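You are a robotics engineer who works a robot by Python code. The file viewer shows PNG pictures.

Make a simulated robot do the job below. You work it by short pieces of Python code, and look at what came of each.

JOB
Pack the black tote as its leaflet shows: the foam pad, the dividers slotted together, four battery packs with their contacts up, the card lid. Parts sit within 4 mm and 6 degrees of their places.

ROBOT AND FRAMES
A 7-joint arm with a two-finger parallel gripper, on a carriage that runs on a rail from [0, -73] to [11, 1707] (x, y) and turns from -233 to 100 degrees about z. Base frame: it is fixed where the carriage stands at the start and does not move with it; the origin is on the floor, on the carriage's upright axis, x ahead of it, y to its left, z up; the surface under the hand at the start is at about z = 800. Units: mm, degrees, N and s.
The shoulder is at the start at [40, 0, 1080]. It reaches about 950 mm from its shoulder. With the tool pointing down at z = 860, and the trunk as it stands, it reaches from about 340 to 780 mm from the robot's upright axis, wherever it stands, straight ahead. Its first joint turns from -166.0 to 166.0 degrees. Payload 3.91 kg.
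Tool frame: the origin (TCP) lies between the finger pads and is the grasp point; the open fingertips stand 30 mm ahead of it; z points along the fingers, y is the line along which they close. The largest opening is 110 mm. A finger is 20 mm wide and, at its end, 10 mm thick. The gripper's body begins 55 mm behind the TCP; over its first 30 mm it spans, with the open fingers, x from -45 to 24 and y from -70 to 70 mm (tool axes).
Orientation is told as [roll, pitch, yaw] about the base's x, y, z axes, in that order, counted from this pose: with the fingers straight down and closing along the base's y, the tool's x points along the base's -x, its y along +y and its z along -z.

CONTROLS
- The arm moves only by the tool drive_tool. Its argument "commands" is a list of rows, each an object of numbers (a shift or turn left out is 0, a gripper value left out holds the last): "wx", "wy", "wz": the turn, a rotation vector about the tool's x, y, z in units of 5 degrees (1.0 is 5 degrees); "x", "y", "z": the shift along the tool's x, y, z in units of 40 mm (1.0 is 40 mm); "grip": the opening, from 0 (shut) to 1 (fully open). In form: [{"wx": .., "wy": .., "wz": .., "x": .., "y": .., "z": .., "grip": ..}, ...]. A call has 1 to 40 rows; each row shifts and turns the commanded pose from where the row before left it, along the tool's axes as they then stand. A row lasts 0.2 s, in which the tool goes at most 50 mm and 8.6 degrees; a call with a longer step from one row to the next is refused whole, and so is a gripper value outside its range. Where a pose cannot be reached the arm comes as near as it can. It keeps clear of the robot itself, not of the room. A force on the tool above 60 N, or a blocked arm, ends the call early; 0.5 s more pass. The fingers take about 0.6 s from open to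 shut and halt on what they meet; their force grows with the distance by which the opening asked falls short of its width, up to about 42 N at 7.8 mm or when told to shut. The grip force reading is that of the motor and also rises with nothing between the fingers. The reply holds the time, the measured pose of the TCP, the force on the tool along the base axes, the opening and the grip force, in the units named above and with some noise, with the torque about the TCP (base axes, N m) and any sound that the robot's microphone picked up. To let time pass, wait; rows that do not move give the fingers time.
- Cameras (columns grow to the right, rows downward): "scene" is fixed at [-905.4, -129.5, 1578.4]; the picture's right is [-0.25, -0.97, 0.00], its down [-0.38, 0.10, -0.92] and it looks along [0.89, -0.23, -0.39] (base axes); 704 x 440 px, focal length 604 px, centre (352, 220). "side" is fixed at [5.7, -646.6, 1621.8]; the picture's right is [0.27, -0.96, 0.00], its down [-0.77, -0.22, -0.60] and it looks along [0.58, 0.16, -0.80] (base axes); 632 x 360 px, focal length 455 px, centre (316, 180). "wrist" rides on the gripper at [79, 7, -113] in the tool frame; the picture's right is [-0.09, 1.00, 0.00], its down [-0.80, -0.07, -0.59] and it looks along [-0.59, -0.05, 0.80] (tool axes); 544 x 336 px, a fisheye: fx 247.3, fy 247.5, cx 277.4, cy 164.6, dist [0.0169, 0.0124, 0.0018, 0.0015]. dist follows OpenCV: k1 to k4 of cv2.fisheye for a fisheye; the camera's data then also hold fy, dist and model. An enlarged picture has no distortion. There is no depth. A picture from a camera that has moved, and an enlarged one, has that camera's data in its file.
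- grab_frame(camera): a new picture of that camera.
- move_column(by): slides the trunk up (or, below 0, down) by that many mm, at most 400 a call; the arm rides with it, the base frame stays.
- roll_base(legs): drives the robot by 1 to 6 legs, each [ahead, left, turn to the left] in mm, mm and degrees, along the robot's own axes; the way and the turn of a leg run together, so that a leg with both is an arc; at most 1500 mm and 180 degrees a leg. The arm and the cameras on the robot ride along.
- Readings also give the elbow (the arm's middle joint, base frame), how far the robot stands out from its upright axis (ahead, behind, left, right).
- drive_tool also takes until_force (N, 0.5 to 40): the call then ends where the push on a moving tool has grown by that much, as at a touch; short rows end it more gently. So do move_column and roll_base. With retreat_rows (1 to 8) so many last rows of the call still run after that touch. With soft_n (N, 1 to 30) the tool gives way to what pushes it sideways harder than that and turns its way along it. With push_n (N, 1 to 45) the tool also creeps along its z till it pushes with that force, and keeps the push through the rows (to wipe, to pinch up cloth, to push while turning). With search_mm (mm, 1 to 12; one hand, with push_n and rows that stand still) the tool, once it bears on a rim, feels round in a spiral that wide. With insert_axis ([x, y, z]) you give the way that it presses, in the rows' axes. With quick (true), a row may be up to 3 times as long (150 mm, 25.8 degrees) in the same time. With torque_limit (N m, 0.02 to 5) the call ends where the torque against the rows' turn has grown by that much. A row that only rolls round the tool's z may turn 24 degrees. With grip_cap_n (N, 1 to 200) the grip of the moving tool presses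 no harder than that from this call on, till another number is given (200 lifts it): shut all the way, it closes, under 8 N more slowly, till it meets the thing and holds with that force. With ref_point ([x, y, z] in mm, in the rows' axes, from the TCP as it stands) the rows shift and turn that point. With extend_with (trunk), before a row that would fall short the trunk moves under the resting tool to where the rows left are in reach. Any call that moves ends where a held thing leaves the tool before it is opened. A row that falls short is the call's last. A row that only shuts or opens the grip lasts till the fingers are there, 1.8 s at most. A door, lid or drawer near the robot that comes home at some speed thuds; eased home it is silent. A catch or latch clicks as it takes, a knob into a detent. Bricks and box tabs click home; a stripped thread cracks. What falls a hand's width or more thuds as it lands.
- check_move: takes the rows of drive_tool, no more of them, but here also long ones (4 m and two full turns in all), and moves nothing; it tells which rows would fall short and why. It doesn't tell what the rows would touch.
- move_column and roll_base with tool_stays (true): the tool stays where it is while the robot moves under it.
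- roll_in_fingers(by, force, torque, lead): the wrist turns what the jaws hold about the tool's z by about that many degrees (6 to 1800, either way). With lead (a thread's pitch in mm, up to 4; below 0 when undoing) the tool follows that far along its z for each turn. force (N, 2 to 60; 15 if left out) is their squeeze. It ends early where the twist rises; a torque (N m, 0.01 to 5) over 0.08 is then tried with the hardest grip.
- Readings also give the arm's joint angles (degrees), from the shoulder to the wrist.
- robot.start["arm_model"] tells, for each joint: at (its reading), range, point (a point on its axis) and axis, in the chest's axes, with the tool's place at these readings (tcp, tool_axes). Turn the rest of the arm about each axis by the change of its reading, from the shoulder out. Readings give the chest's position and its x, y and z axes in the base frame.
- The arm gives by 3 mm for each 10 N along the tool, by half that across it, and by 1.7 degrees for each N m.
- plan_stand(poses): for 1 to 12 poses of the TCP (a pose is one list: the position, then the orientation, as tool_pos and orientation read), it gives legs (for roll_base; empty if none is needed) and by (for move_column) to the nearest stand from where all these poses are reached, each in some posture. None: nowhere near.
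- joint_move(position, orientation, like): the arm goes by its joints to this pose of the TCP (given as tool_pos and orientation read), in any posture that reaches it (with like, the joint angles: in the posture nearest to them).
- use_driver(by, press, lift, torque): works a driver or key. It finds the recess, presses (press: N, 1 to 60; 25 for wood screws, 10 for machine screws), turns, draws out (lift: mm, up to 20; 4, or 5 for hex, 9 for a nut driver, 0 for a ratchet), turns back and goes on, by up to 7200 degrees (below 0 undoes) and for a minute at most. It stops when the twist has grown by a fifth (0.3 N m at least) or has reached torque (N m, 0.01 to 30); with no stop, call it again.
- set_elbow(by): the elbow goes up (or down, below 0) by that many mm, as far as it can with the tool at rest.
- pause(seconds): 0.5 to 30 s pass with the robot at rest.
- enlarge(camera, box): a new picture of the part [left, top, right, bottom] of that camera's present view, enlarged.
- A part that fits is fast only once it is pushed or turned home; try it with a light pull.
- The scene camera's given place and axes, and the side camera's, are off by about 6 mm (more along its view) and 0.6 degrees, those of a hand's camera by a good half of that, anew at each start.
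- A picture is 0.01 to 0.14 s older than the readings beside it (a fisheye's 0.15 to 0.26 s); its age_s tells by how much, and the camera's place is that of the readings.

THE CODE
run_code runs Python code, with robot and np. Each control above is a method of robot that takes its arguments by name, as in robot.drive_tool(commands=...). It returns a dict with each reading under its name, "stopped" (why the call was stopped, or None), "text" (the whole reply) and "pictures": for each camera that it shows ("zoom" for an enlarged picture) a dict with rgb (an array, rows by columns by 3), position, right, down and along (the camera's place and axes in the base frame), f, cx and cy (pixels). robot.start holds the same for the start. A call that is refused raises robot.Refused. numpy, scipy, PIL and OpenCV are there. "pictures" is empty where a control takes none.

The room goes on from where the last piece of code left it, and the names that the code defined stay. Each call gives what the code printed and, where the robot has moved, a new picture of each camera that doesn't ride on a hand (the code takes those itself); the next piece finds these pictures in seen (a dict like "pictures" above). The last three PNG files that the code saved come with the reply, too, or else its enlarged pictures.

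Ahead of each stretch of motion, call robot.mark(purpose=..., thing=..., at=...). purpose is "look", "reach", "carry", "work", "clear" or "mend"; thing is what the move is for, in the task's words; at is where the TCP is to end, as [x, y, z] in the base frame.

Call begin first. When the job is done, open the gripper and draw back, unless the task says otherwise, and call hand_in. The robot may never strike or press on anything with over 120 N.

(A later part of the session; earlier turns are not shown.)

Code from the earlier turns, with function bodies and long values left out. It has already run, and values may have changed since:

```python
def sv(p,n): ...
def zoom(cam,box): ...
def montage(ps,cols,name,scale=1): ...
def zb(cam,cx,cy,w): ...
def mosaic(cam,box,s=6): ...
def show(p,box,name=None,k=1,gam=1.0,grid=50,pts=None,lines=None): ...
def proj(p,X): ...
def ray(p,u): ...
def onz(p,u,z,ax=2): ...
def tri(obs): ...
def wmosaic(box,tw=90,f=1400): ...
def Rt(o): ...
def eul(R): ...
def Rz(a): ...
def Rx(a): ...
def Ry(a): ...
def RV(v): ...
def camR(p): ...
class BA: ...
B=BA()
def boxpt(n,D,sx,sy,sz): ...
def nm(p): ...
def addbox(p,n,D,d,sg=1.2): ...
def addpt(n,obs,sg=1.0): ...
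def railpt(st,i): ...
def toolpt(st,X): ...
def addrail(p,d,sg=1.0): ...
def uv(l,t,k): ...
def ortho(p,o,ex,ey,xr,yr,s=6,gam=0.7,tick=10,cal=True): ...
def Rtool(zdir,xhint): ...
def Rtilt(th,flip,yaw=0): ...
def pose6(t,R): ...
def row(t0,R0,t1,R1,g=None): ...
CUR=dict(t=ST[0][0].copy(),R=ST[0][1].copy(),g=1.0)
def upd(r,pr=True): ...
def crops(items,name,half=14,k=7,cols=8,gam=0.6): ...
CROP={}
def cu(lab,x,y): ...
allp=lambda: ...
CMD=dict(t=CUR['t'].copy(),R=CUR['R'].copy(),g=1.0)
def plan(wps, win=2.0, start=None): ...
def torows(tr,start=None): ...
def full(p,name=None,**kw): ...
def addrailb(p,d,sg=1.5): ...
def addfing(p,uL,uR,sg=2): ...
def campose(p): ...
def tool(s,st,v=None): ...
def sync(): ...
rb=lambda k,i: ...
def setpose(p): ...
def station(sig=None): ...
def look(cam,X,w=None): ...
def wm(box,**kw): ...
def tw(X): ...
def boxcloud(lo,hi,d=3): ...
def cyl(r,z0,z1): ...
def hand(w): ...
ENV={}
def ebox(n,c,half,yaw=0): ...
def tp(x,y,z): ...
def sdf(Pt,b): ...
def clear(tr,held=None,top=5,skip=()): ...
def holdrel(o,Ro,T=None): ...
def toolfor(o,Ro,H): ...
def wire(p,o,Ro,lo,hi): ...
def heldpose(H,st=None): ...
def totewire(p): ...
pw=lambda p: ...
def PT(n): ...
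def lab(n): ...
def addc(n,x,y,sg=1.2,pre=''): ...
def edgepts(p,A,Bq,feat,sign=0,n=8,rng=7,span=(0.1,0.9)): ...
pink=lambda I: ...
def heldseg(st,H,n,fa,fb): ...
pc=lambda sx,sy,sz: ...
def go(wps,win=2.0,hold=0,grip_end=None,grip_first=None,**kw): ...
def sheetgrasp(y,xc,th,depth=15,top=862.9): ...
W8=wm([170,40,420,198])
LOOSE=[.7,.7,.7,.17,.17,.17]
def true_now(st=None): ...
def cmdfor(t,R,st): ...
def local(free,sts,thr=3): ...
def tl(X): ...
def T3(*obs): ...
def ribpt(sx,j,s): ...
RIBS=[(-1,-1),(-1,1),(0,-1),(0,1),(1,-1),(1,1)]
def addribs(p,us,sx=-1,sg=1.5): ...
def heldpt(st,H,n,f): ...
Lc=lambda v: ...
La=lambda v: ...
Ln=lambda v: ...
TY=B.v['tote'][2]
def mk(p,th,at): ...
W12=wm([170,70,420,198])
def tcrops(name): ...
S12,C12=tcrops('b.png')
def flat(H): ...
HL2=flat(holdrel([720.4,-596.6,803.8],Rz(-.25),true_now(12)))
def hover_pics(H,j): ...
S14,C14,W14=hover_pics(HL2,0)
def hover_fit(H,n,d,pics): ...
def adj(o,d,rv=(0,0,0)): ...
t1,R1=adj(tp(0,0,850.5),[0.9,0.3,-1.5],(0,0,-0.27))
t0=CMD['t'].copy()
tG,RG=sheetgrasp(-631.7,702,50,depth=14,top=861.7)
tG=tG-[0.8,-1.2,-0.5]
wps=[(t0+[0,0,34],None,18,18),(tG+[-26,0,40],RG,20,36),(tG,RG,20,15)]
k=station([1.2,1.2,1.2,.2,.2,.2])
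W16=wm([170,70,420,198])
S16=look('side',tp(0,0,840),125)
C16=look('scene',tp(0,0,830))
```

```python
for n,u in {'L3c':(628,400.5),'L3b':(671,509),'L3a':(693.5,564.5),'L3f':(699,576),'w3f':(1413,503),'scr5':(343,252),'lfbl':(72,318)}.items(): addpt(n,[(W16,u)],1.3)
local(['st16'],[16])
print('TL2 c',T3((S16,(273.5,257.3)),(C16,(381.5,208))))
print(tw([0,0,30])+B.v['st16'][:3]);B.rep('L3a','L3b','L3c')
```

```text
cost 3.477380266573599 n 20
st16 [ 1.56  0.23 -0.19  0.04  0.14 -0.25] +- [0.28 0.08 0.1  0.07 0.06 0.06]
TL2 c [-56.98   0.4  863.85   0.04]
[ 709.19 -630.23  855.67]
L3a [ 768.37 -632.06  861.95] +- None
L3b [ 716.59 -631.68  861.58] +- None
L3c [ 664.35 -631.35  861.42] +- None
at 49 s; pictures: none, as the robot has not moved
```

```python
r=go([(CMD['t']+[0,-1.4,0],None,10,3)],win=1,grip_end=0)
k=station(LOOSE);B.v['st%d'%k]=B.v['st16'].copy()
HL3=flat(holdrel([720.5,-631.7,803.6],Rz(-.25),true_now(16)));print(HL3[0])
assert r['gripper_width']>0.5
tE,RE=toolfor(tp(0,-30,805.7),Rz(TY),HL3);tE=tE-[0.6,-0.2,-1]
mk('carry','long divider',tE)
t0=CMD['t'].copy();ENV.pop('L3')
wps=[(t0+[0,0,26],None,None,14),(t0+[-5,0,72],None,None,28),(tE+[0,0,72],RE,None,35),(tE+[0,0,46.5],RE,None,14)]
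lc=boxcloud([-67,-1.5,0],[67,1.5,58])@HL3[1].T+HL3[0];print(clear(plan(wps),(lc,3)))
r=go(wps,hold=1);k=station([1.2,1.2,1.2,.2,.2,.2])
S18,C18,W18=hover_pics(HL3,-1);print(k)
```

```text
t 49.5 pos [683.6, -632.4, 874.6] ori [0.1, -49.9, -0.5] F [0.3, 1.0, 1.0] M [0.04, -0.03, 0.01] w 1.8 gf 42.0 q [8.2, 80.8, 9.2, 31.3, 43.5, 41.4, -76.8] stop None {"joints allow a turn about the tool's z of": [250.0, -100.0]}
  rows 3 at [ 683.69 -632.24  874.95] meas-cmd [-0.96 -0.48 -0.2   0.04  0.12 -0.12]
[32.45  0.   72.21]
[(('held', 'wn'), 5.2), (('held', 'wf'), 5.2), (('held', 'table'), 7.1), (('held', 'wr'), 15.8), (('cam', 'lid'), 22.6)]
t 52.7 pos [503.0, -517.7, 925.2] ori [0.0, -49.9, -0.5] F [-0.3, -0.3, -0.1] M [-0.02, 0.0, 0.02] w 1.8 gf 41.8 q [40.2, 50.9, 39.1, 102.1, 63.2, 14.4, -120.5] stop None {"joints allow a turn about the tool's z of": [300.0, -170.0]}
  rows 15 at [ 503.02 -517.39  924.84] meas-cmd [-2.24 -2.26  0.28  0.01 -0.01 -0.29]
18
at 53 s; pictures: scene, side, a.png, b.png
```

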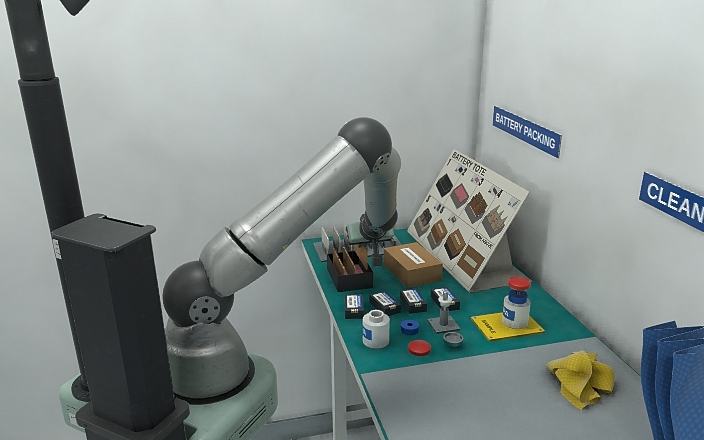

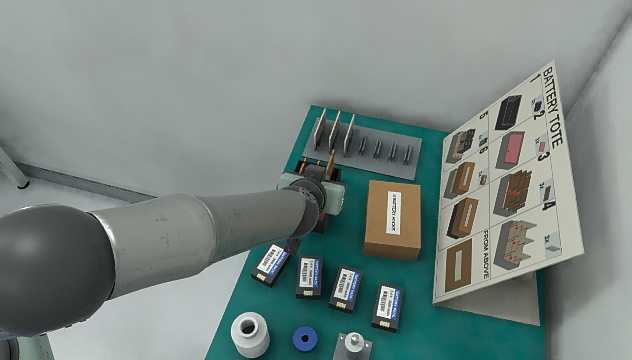

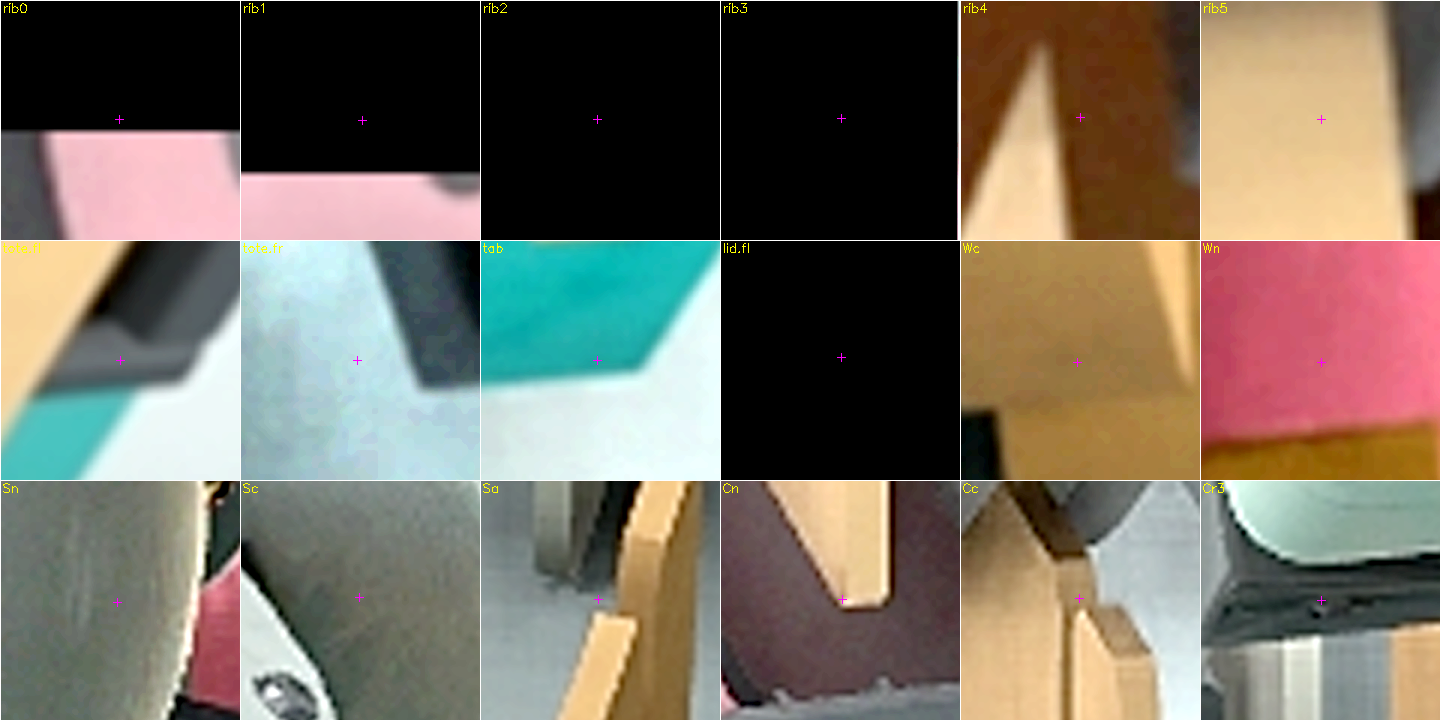

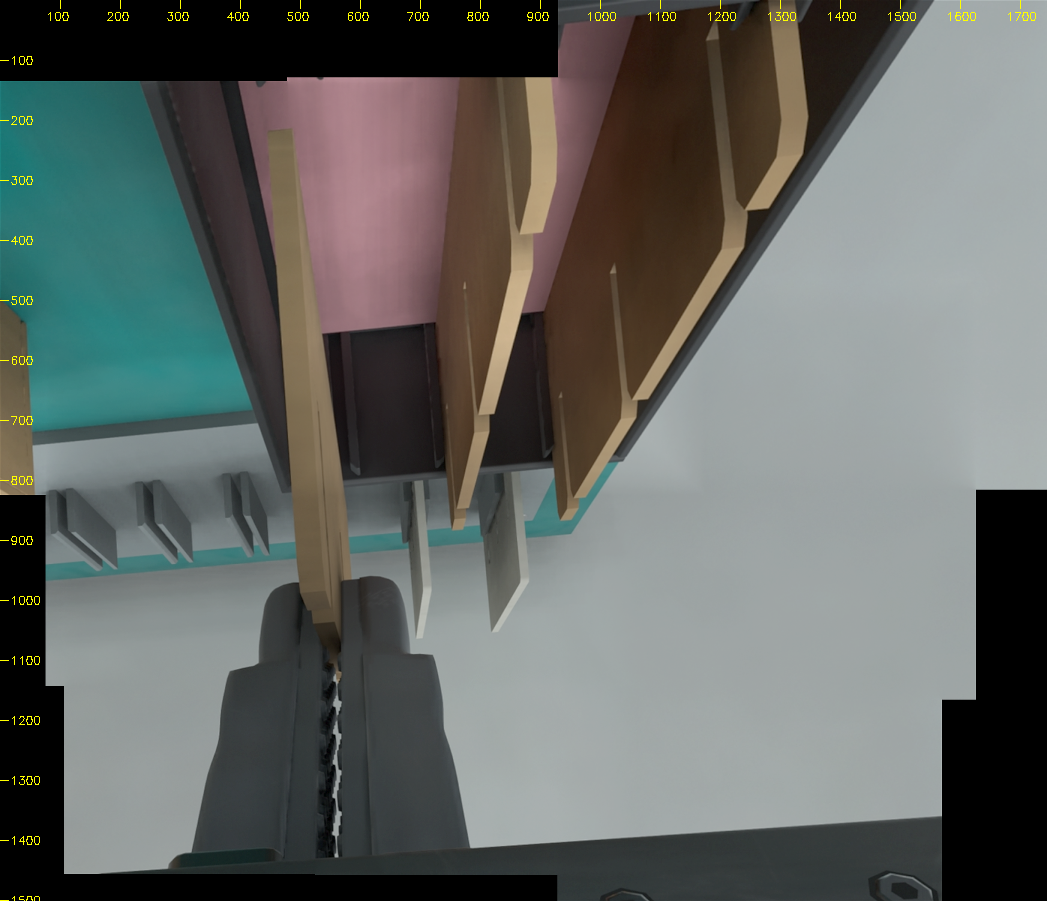

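```python
for j,y,dx in[(1,29.7,-0.3),(2,0.3,-0.5)]:
    for n,x in[('c',-56.5),('b',-4.2),('a',48.1)]: B.par('T%d%s'%(j,n),tp(x+dx,y,863.8),[1,1,.3])
W18b=look('wrist',tp(-63,-30,846),60)
B.v['st18']=np.array([0,-2,-1,0,0,0.])
it=[('w'+n,W18,PT(n)) for n in('T1c','T1b','T1a','T2c','T2b','T2a')]+[('v'+n,W14,PT(n)) for n in('T1c','T1b','T1a')]+[('c'+n,C16,PT(n)) for n in('T1c','T1b','T1a','T2c','T2b','T2a')]+[('s'+n,S18,PT(n)) for n in('T1a','T2a')]+[('R%d'%i,W18b,ribpt(-1,*RIBS[i])(B.v)) for i in range(2)]
crops(it,'a.png',half=24,k=5,cols=6)
```

```text
at 53 s; pictures: a.png
```

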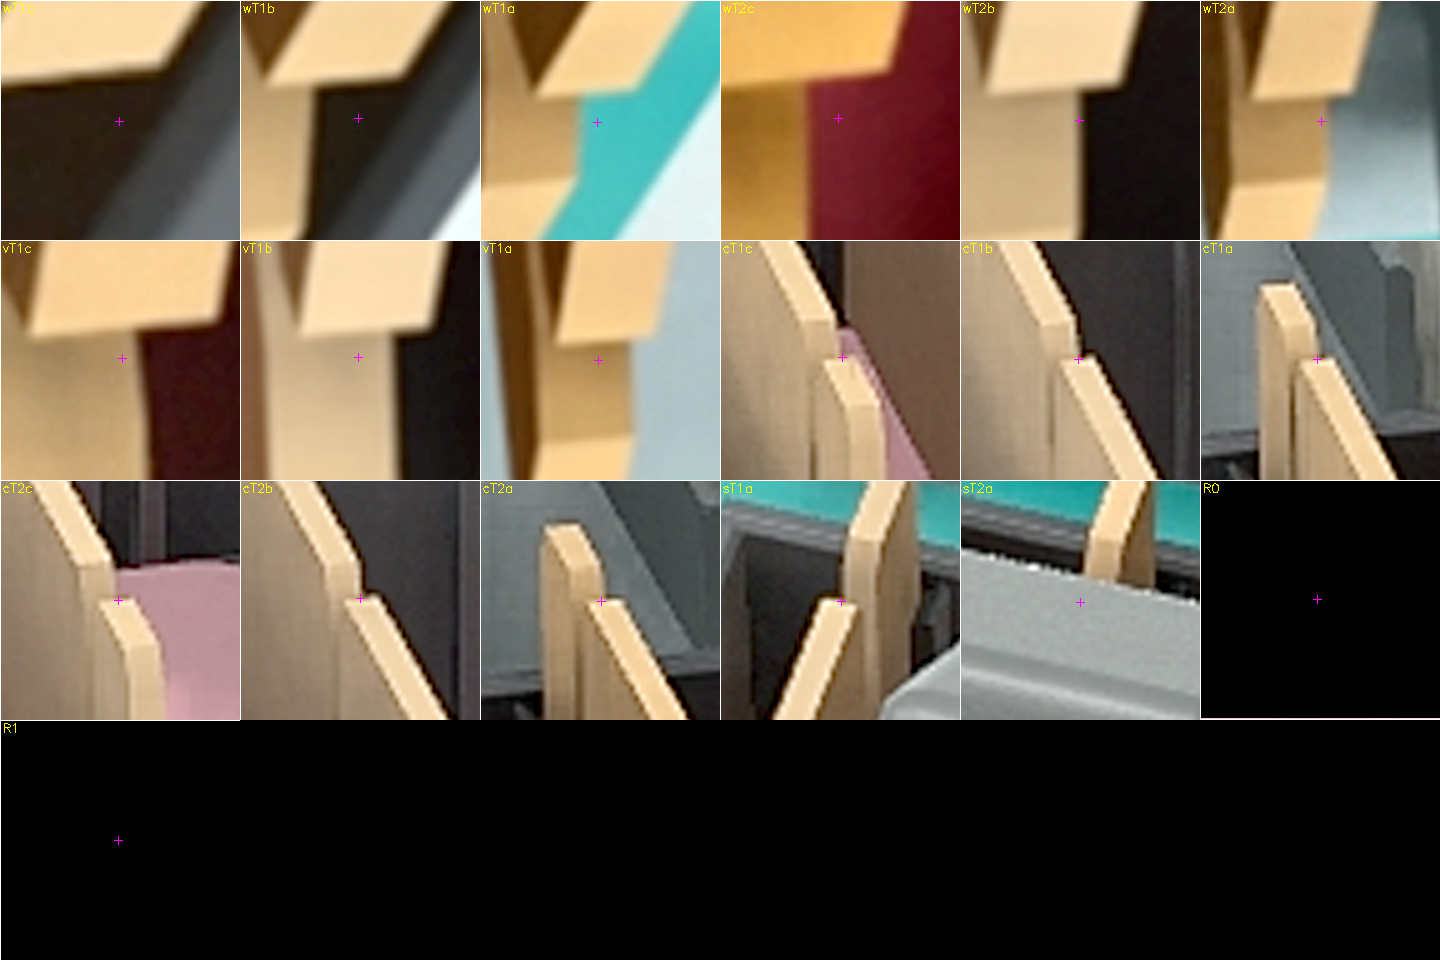

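```python
for key,u in {'wT1c':(68,79),'wT1b':(334,82),'wT1a':(585,94),'wT2c':(797,79),'wT2b':(1053,90),'wT2a':(1302,97),'vT1c':(124,329),'vT1b':(365,332),'vT1a':(606,340),'cT1c':(840,360),'cT1b':(1078,358),'cT1a':(1318,360),'cT2c':(116,600),'cT2b':(362,598),'cT2a':(605,600),'sT1a':(840,601)}.items(): addc(key[1:],*u,1.0,pre=key[0])
addpt('T1c',[(S12,(202.7,225.7))]);addpt('T1b',[(S12,(242.5,124))]);addpt('T2c',[(S16,(273.5,257.3))])
hover_fit(HL3,'hl3',{'tote.fl':(186,384),'tote.fr':(420,393),'tab':(641,372),'Wn':(1319,430),'Sa':(615,617),'Cn':(864,608),'Cc':(1098,607)},(S18,C18,W18))
B.pr['hl3']=(np.zeros(6),np.array([.5,.3,.8,.3,.15,.3]))
TN=['T%d%s'%(j,n) for j in(1,2) for n in 'cba']
local(['st18','hl3','st14','hl2']+TN,[12,14,16,18])
for n in TN: print(n,tl(B.v[n]))
for X in([-67,0,0],[67,0,0],[-67,0,58],[67,0,58]): print(tl(heldpt(18,HL3,'hl3',lambda v:X)(B.v)))
```

```text
cost 16.428498149461763 n 40
  big ('wrist18_32', 'tote', 'fl') [-1.1  -3.23]
  big ('wrist18_32', 'tote', 'fr') [ 0.   -3.16]
st18 [-0.4  -1.64 -0.09  0.12  0.11 -0.13] +- [0.21 0.15 0.17 0.11 0.06 0.05]
hl3 [ 0.56  0.01  0.21 -0.12  0.07  0.12] +- [0.32 0.2  0.26 0.25 0.14 0.18]
[-67.63 -31.36 853.44]
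[ 66.37 -31.38 852.97]
[-67.42 -31.35 911.44]
[ 66.58 -31.37 910.97]
cost 30.965616079023313 n 156
  big ('wrist14_28', 'tote', 'nr') [-0.42  4.88]
st18 [-0.58 -1.45 -0.34  0.07  0.09 -0.18] +- [0.32 0.2  0.25 0.12 0.07 0.06]
hl3 [ 0.38 -0.01  0.45 -0.07  0.03  0.09] +- [0.44 0.2  0.4  0.25 0.15 0.18]
st14 [ 0.28 -1.09 -1.89  0.14  0.03  0.17] +- [0.12 0.11 0.14 0.07 0.06 0.04]
hl2 [-0.03  0.02  0.13 -0.16  0.04  0.13] +- [0.24 0.2  0.25 0.25 0.14 0.17]
T1c [ 483.25 -455.51  863.7 ] +- [0.29 0.12 0.23]
T1b [ 535.65 -455.62  863.5 ] +- [0.39 0.13 0.22]
T1a [ 587.99 -455.82  863.46] +- [0.47 0.14 0.21]
T2c [ 483.02 -484.77  863.63] +- [0.37 0.15 0.25]
T2b [ 535.04 -485.18  863.68] +- [0.54 0.16 0.24]
T2a [ 587.35 -485.55  863.63] +- [0.65 0.18 0.23]
T1c [-57.16  29.73 863.7 ]
T1b [ -4.76  29.84 863.5 ]
T1a [ 47.58  29.87 863.46]
T2c [-57.26   0.47 863.63]
T2b [ -5.24   0.28 863.68]
T2a [ 47.07   0.13 863.63]
[-67.95 -31.18 853.36]
[ 66.05 -31.38 853.03]
[-67.81 -31.17 911.36]
[ 66.19 -31.37 911.03]
at 53 s; pictures: none, as the robot has not moved
```

```python
t1,R1=adj(tp(0,-30,853),[0.4,1.3,-3],(0,-0.1,0.08))
r=go([(t1,R1,None,2.5),(t1+[0,0,-41],None,None,5),(t1+[0,0,-45.4],None,None,2.5)],win=1.5,hold=3,until_force=7)
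k=station(LOOSE)
montage([full(p) for p in(look('side',tp(0,0,840),120),look('scene',tp(0,0,850)),look('wrist',tw([30,0,10]),170))],2,'a.png')
```

```text
t 56.1 pos [503.2, -514.1, 876.3] ori [0.0, -50.0, -0.5] F [2.9, -0.1, 1.6] M [-0.02, -0.16, 0.02] w 1.8 gf 42.3 q [43.8, 60.0, 44.6, 101.4, 63.1, 8.1, -128.0] stop None {'mean force': [-0.25, -0.16, 2.47], "joints allow a turn about the tool's z of": [310.0, -170.0]}
  rows 16 at [ 503.32 -514.34  876.57] meas-cmd [-2.21 -0.45  0.47 -0.01  0.07 -0.37]
at 56 s; pictures: scene, side, a.png
```

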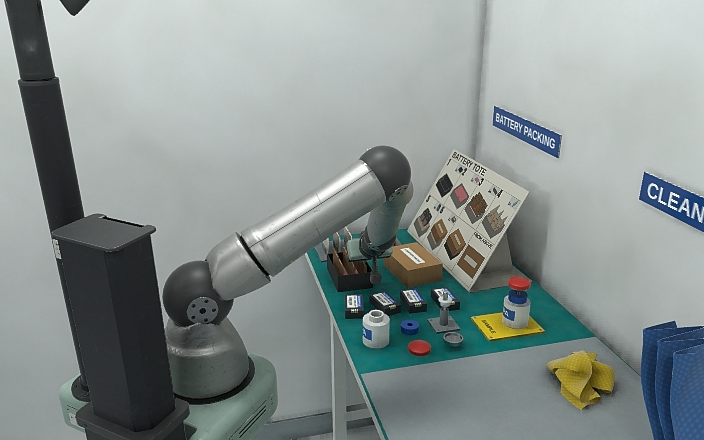

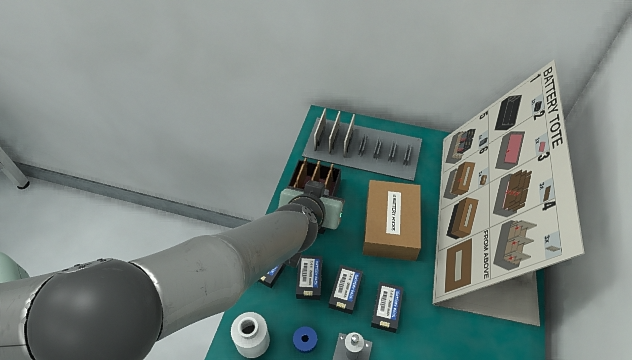

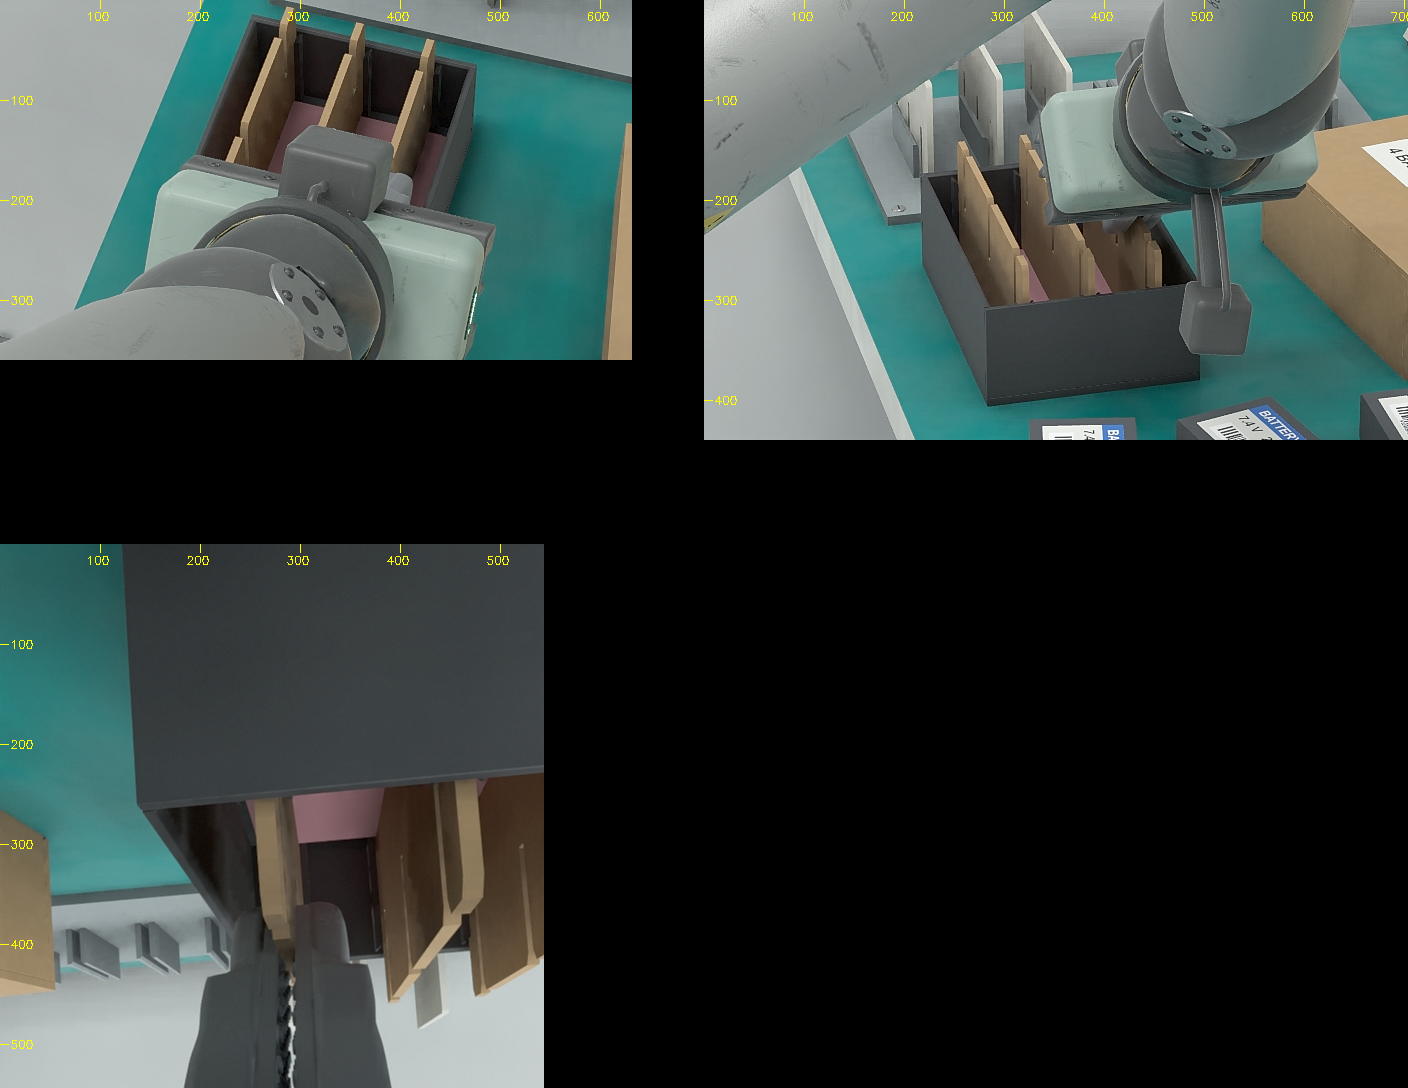

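```python
ebox('TL3',tp(0,-30,834.7),[67,1.5,29],TY)
B.rep('w1f','w2f','w3f')
def crossgrasp(y,th,d=12.5):
    t=np.radians(th);lo,hi=-d*np.tan(t),20*np.cos(t);return sheetgrasp(y,720.6-15-(lo+hi)/2,th,depth=d,top=861.6)
t0=CMD['t'].copy()
tG,RG=crossgrasp(-456.6,11);tG=tG-[0.8,-0.5,0]
mk('clear','long divider',t0+[0,0,30])
r=go([],grip_first=13)
mk('reach','cross divider',tG)
wps=[(t0+[0,0,36],None,18,18),(tG+[-12,0,42],RG,20,36),(tG,RG,20,15)]
print(clear(plan(wps)),robot.check_move(commands=torows(plan(wps)))['text'])
r=go(wps,hold=1);k=station([1.2,1.2,1.2,.2,.2,.2]);print(k)
W20=wm([130,30,380,198]);full(W20,'a.png')
S20=look('side',tp(0,0,845),125);C20=look('scene',tp(0,0,830));montage([full(p,k=2) for p in(S20,C20)],1,'c.png')
```

```text
w1f [ 765.34 -456.79  861.43] +- None
w2f [ 765.13 -491.83  861.5 ] +- None
w3f [ 764.63 -527.02  861.79] +- None
t 56.7 pos [503.0, -514.8, 875.3] ori [0.0, -49.9, -0.3] F [0.4, 0.1, -0.2] M [0.03, 0.01, 0.01] w 12.6 gf 0.1 q [43.8, 60.1, 44.6, 101.4, 63.0, 8.3, -128.1] stop None {'mean force': [0.04, -0.1, 1.45], "joints allow a turn about the tool's z of": [310.0, -170.0]}
  rows 1 at [ 503.35 -514.29  875.31] meas-cmd [-2.18 -0.4  -0.79  0.09 -0.02 -0.08]
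[(('fm', 'TL3'), 3.9), (('fp', 'TL2'), 5.6), (('fm', 'wr'), 6.1), (('fp', 'TL3'), 6.8), (('fm', 'W1'), 8.0)] every row is in reach
t 59.4 pos [698.7, -457.5, 880.5] ori [-0.1, -10.9, -0.3] F [-0.3, 0.6, -0.3] M [0.0, -0.01, 0.01] w 18.6 gf 0.0 q [-16.9, 72.3, -17.0, 37.7, 24.0, 62.7, -37.5] stop None {"joints allow a turn about the tool's z of": [220.0, -140.0]}
  rows 13 at [ 698.9  -456.54  880.19] meas-cmd [-1.4  -0.51 -0.27 -0.15  0.11 -0.05]
20
at 59 s; pictures: scene, side, a.png, c.png
```

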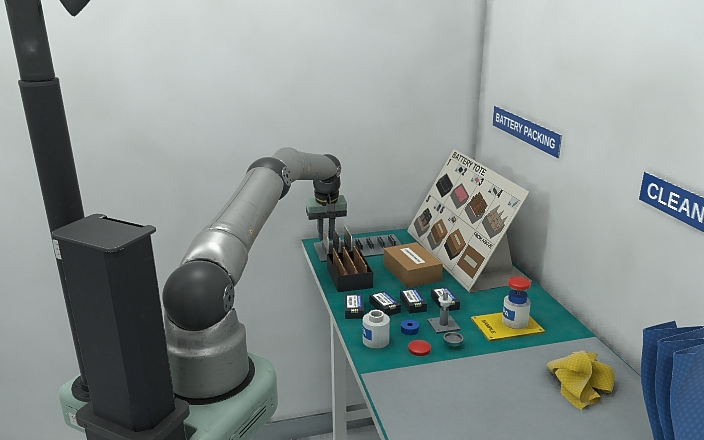

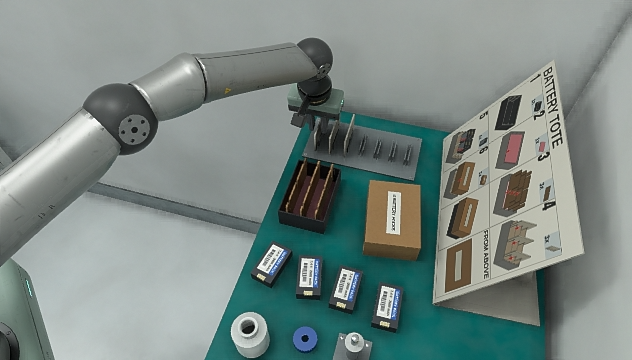

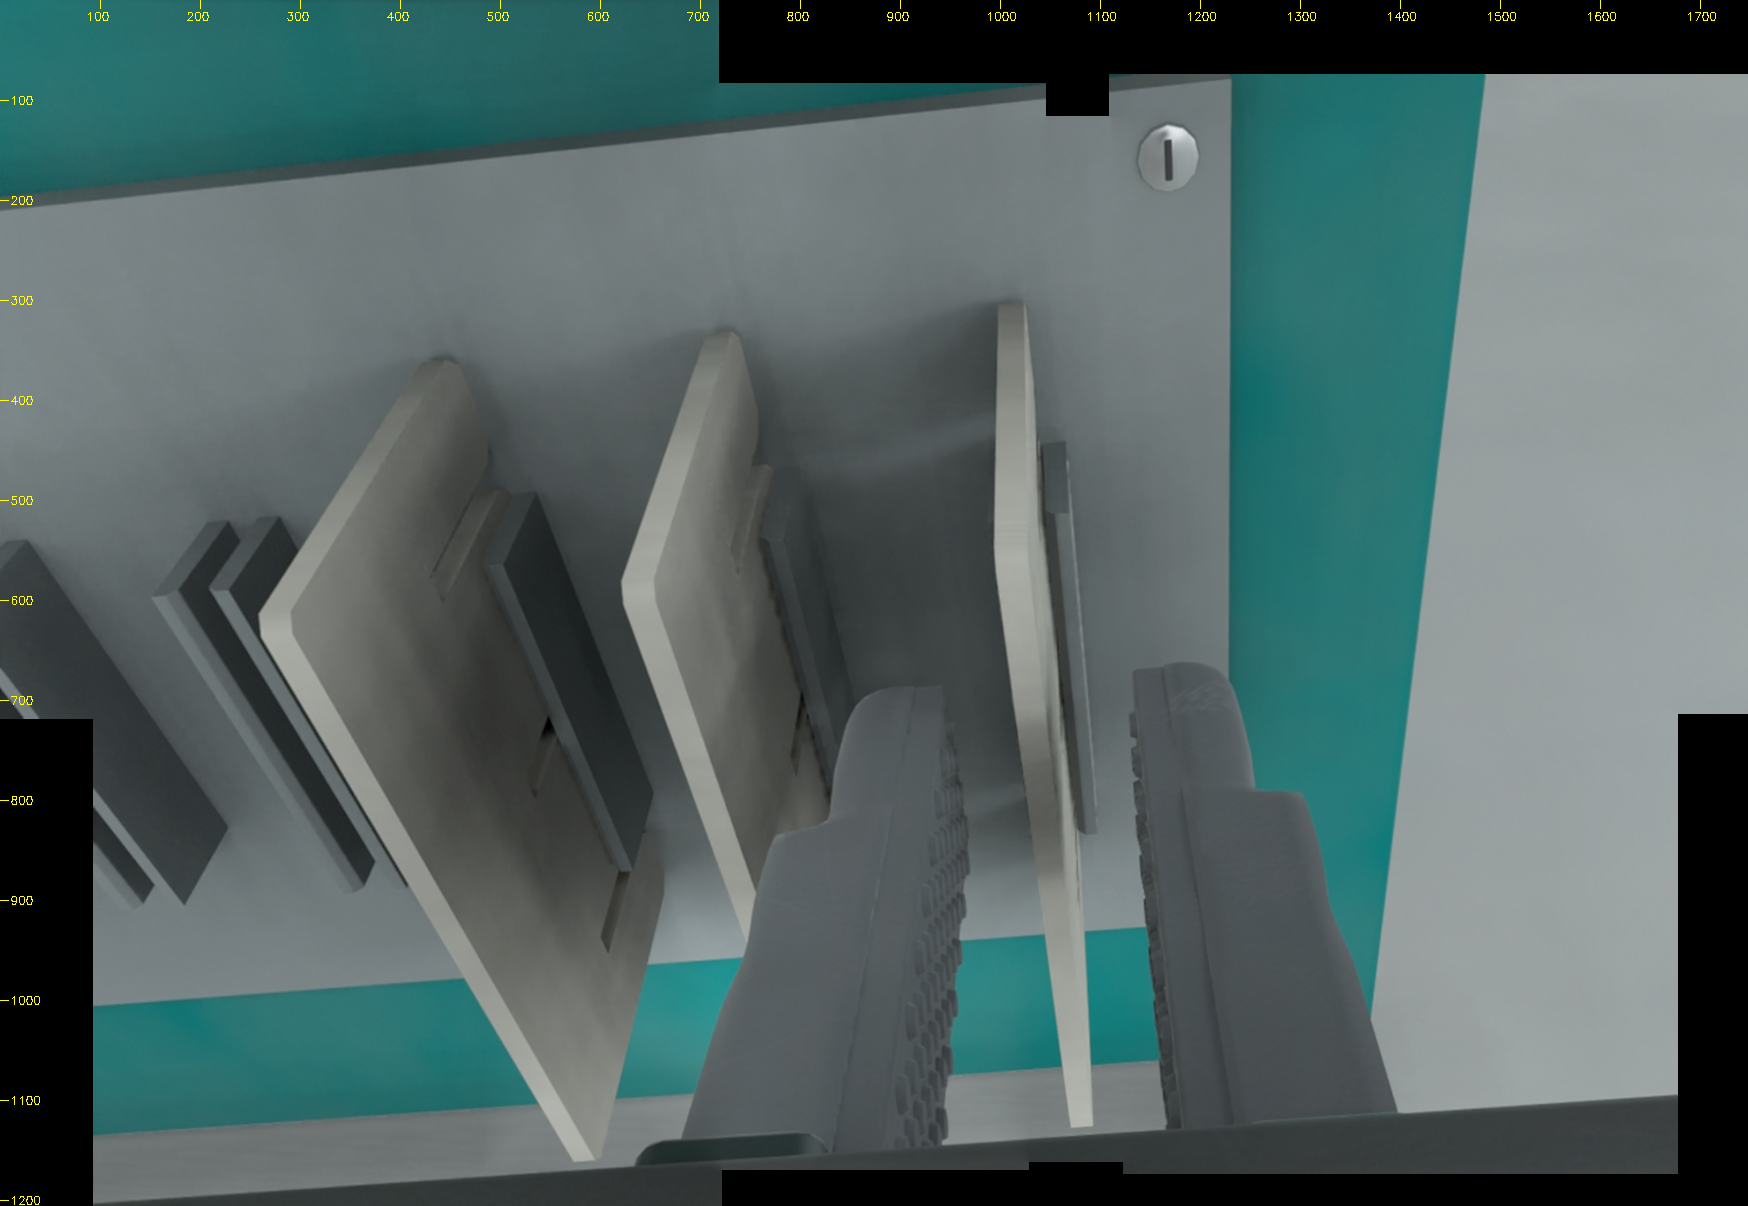

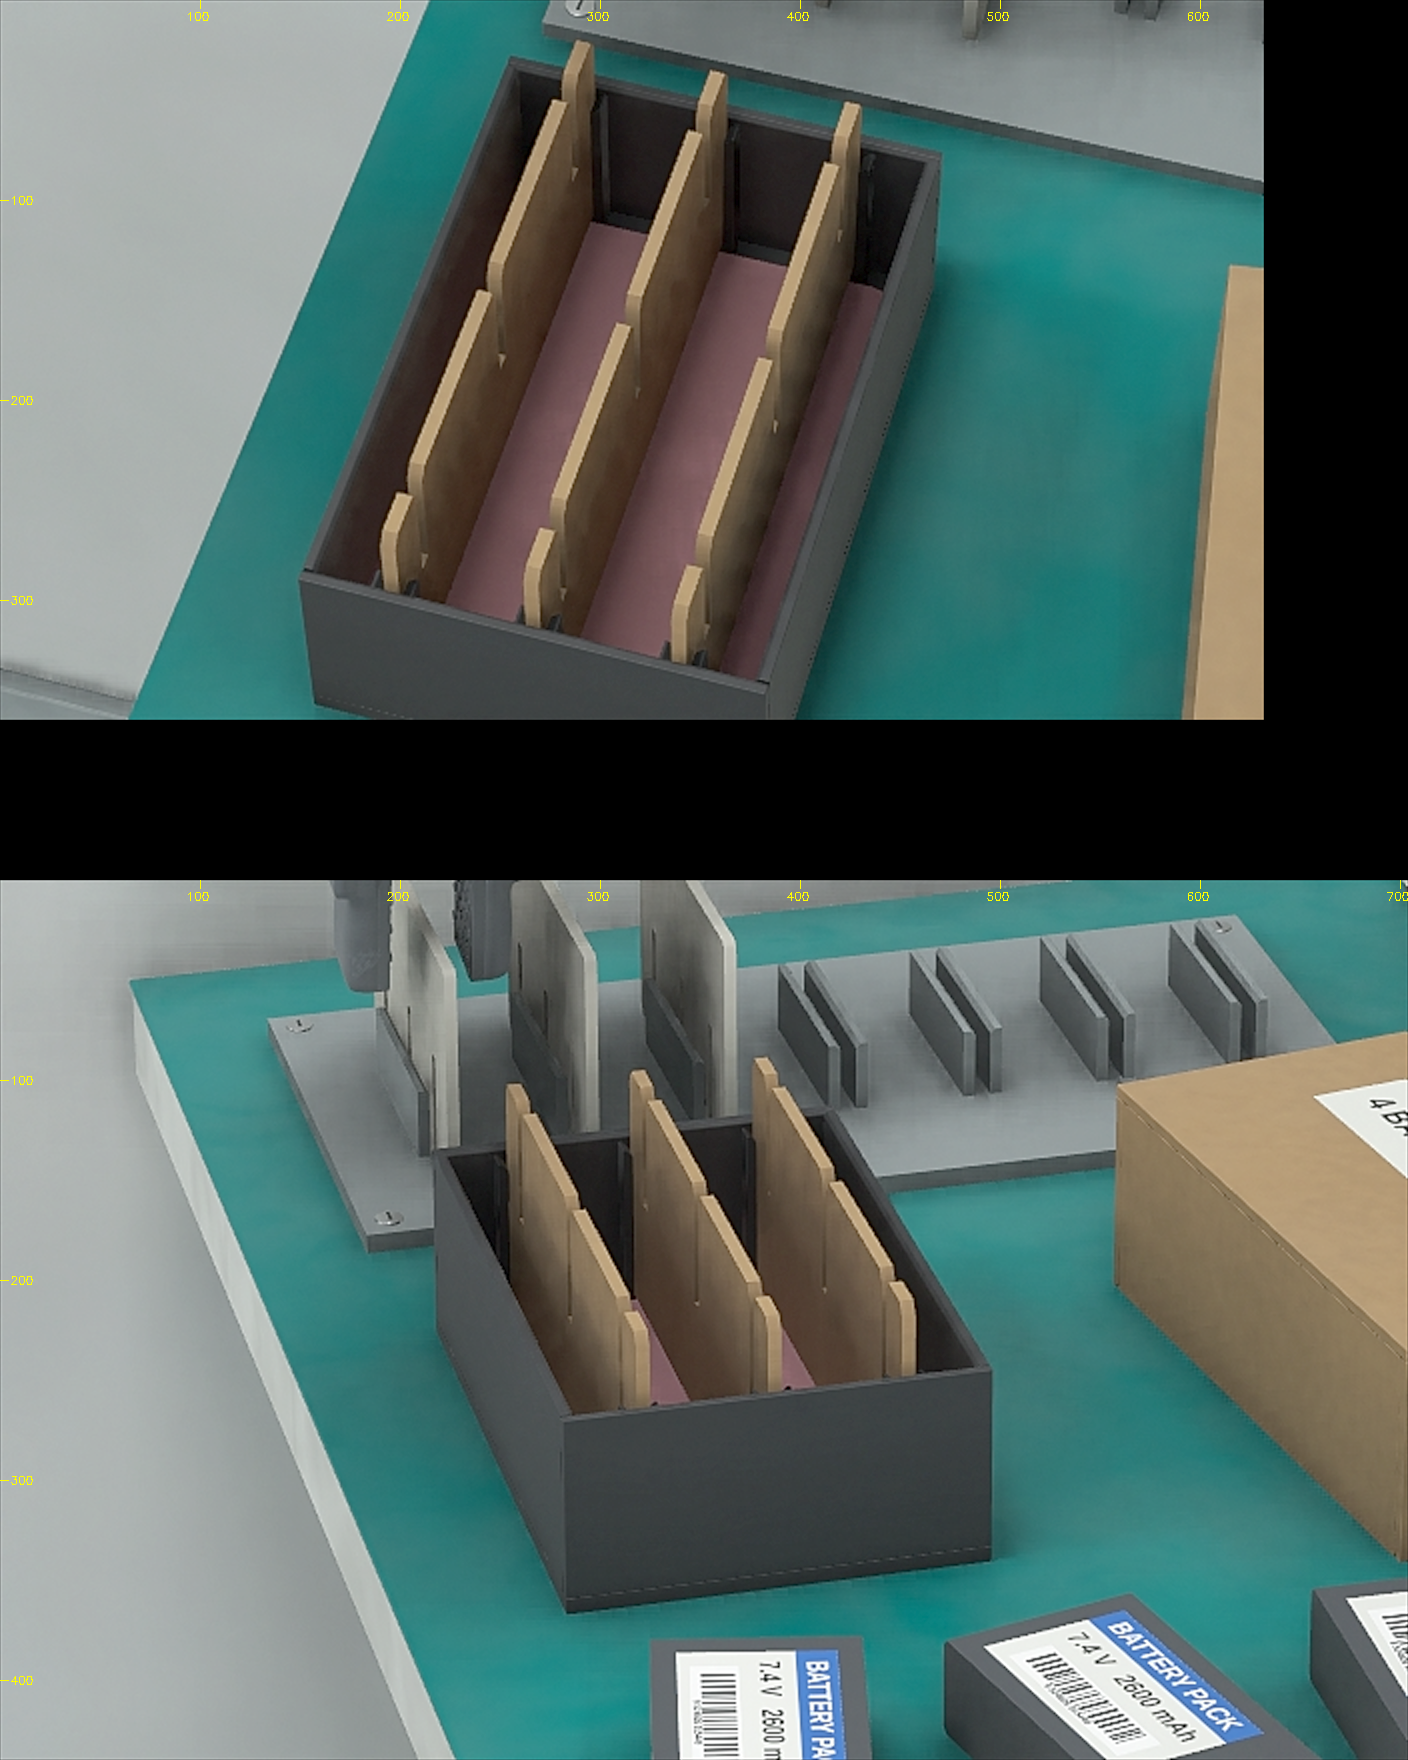

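```python
S20h=look('side',tw([22,0,-50]));C20h=look('scene',tw([22,0,-50]))
for j,y in[(1,30),(2,.5),(3,-29.7)]:
    for n,x in[('c',-57.1),('b',-4.8),('a',47.5)]: B.par('U%d%s'%(j,n),tp(x,y,863.65),[2,2,.15])
UN=['U%d%s'%(j,n) for j in(1,2,3) for n in 'cba']
crops([('s'+n,S20,PT(n)) for n in UN]+[('c'+n,C20,PT(n)) for n in UN]+[('Sr%d'%i,S20h,railpt(20,i)(B.v)) for i in range(4)]+[('Cr%d'%i,C20h,railpt(20,i)(B.v)) for i in range(4)],'a.png',half=10,k=8,cols=9)
for n,u in {'w1f':(1082,1127),'w3f':(585,1161),'scr':(1168.5,159)}.items(): addpt(n,[(W20,u)],1.3)
```

```text
at 59 s; pictures: a.png
```

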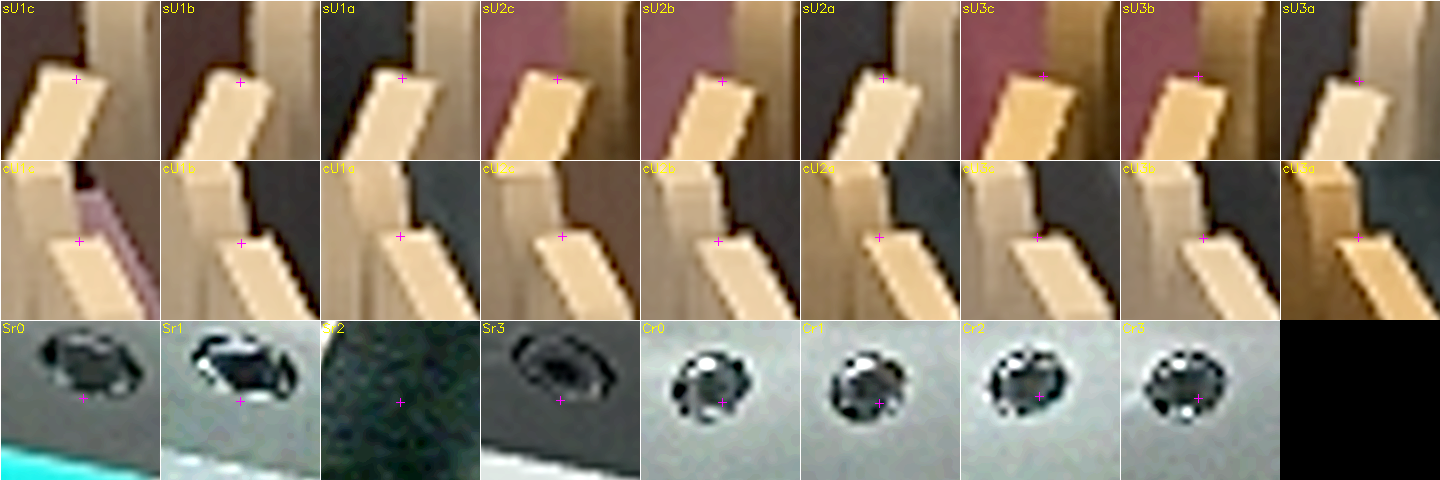

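```python
for n,u,w_ in zip(UN,[(76,72),(242,77),(406,77),(556,76),(726,81),(888,78),(1043,83),(1196,85),(1359,86)],[(78,238),(245,240),(406,232),(562,234),(724,238),(890,233),(1036,239),(1203,238),(1362,239)]):
    addc(n,*u,.6,pre='s');addc(n,*w_,.6,pre='c')
addrail(S20h,{0:cu('Sr0',92,365),1:cu('Sr1',246,368),3:cu('Sr3',563,368)});addrail(C20h,{0:cu('Cr0',711,387),1:cu('Cr1',868,387),2:cu('Cr2',1029,383),3:cu('Cr3',1185,386)})
for n,obs in {'w3n':[(W20,(277,634)),(W8,(1037,443)),(W12,(1501,340))],'w2n':[(W20,(640,603)),(W8,(1387,415))]}.items(): addpt(n,obs,1.3)
local(['st20','w3n','w2n']+UN,[20,8,12])
for n in UN: print(n,tl(B.v[n]))
print(tw([0,0,30])+B.v['st20'][:3],'w1n',onz(B.cam(W20),(1013,573),861.6),onz(B.cam(W20),(1082,1127),861.6))
```

```text
cost 49.605786579733156 n 157
  big ('wrist20_38', 'scr') [ 6.8 -3. ]
st20 [-0.38  0.17  2.77 -0.03 -0.21  0.12] +- [0.21 0.11 0.23 0.1  0.08 0.08]
w3n [ 676.85 -526.6   861.39] +- [0.18 0.1  0.13]
w2n [ 677.26 -491.64  861.13] +- [0.22 0.12 0.22]
U1c [ 483.72 -455.18  863.67] +- [0.27 0.18 0.14]
U1b [ 535.87 -455.56  863.68] +- [0.29 0.19 0.14]
U1a [ 588.07 -455.96  863.69] +- [0.31 0.19 0.14]
U2c [ 483.33 -484.67  863.67] +- [0.27 0.18 0.14]
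U2b [ 535.54 -485.22  863.68] +- [0.29 0.19 0.14]
U2a [ 587.8 -485.6  863.7] +- [0.31 0.2  0.14]
U3c [ 482.73 -514.91  863.65] +- [0.27 0.18 0.14]
U3b [ 534.92 -515.12  863.67] +- [0.29 0.19 0.14]
U3a [ 587.34 -515.47  863.65] +- [0.31 0.19 0.14]
U1c [-56.69  30.06 863.67]
U1b [ -4.53  29.9  863.68]
U1a [ 47.67  29.73 863.69]
U2c [-56.95   0.57 863.67]
U2b [ -4.74   0.24 863.68]
U2a [ 47.52   0.09 863.7 ]
U3c [-57.42 -29.68 863.65]
U3b [ -5.23 -29.66 863.67]
U3a [ 47.19 -29.79 863.65]
[ 705.63 -455.88  853.78] w1n [ 677.22 -456.44  861.6 ] [ 764.82 -456.71  861.6 ]
at 59 s; pictures: none, as the robot has not moved
```

```python
r=go([(CMD['t']+[0.7,-0.6,-2.2],None,10,3)],win=1,hold=1,grip_end=0)
k=station(LOOSE);B.v['st%d'%k]=B.v['st20'].copy()
HW1=flat(holdrel([721.0,-456.6,803.6],Rz(-.25),true_now(20)));print(HW1[0])
assert r['gripper_width']>0.5
def carry_cross(H,x,name,off):
    tE,RE=toolfor(tp(x,0.15,805.7),Rz(TY-90.4),H);tE=tE-off
    mk('carry','cross divider',tE)
    t0=CMD['t'].copy();ENV.pop(name,None)
    wps=[(t0+[0,0,26],None,None,14),(t0+[-4,0,76],None,None,28),(tE+[0,0,82],RE,None,35,8),(tE+[0,0,63],RE,None,12)]
    lc=boxcloud([-45,-1.5,0],[45,1.5,58])@H[1].T+H[0];print(clear(plan(wps),(lc,3)),robot.check_move(commands=torows(plan(wps)))['text'])
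    print('final',clear([(tE+off,RE,13/110)]))
    r=go(wps,hold=1);k=station([1.5,1.5,1.5,.25,.25,.25]);print(k)
    s=look('side',tp(x,0,880),125);c=look('scene',tp(0,0,880));w=wm([130,20,420,198],f=1200)
    montage([full(p,k=2) for p in(s,c)],1,'a.png');full(w,'b.png');return s,c,w
S22,C22,W22=carry_cross(HW1,-0.7,'W1',np.array([0,0,1.]))
```

```text
t 60.3 pos [698.9, -458.0, 877.8] ori [0.0, -11.0, -0.3] F [0.8, 0.5, 0.0] M [0.03, -0.02, 0.0] w 1.4 gf 42.5 q [-16.7, 72.8, -16.9, 36.9, 24.0, 62.9, -37.4] stop None {'mean force': [-0.13, 0.22, -0.3], "joints allow a turn about the tool's z of": [220.0, -140.0]}
  rows 4 at [ 699.87 -458.12  877.96] meas-cmd [-1.12 -1.49 -0.3  -0.01  0.02  0.01]
[-4.95  0.   79.92]
[(('held', 'TL2'), 4.0), (('held', 'TL3'), 4.0), (('held', 'table'), 4.1), (('held', 'TL1'), 4.2), (('held', 'W2'), 16.5)] every row is in reach
final [(('fm', 'TL1'), 1.5), (('fp', 'TL1'), 1.7), (('fp', 'TL2'), 3.3), (('fm', 'TL2'), 3.4), (('fm', 'wl'), 21.3)]
t 64.4 pos [538.2, -465.7, 946.6] ori [0.0, -11.1, -90.6] F [0.1, 0.9, -0.4] M [-0.02, 0.01, 0.03] w 1.4 gf 41.8 q [-35.3, 52.5, -44.7, 81.7, 31.8, 52.8, 36.6] stop None {"joints allow a turn about the tool's z of": [150.0, -260.0]}
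  rows 20 at [ 538.37 -466.25  946.41] meas-cmd [-1.44 -1.31  1.28 -0.01 -0.02  0.01]
22
at 64 s; pictures: scene, side, a.png, b.png
```

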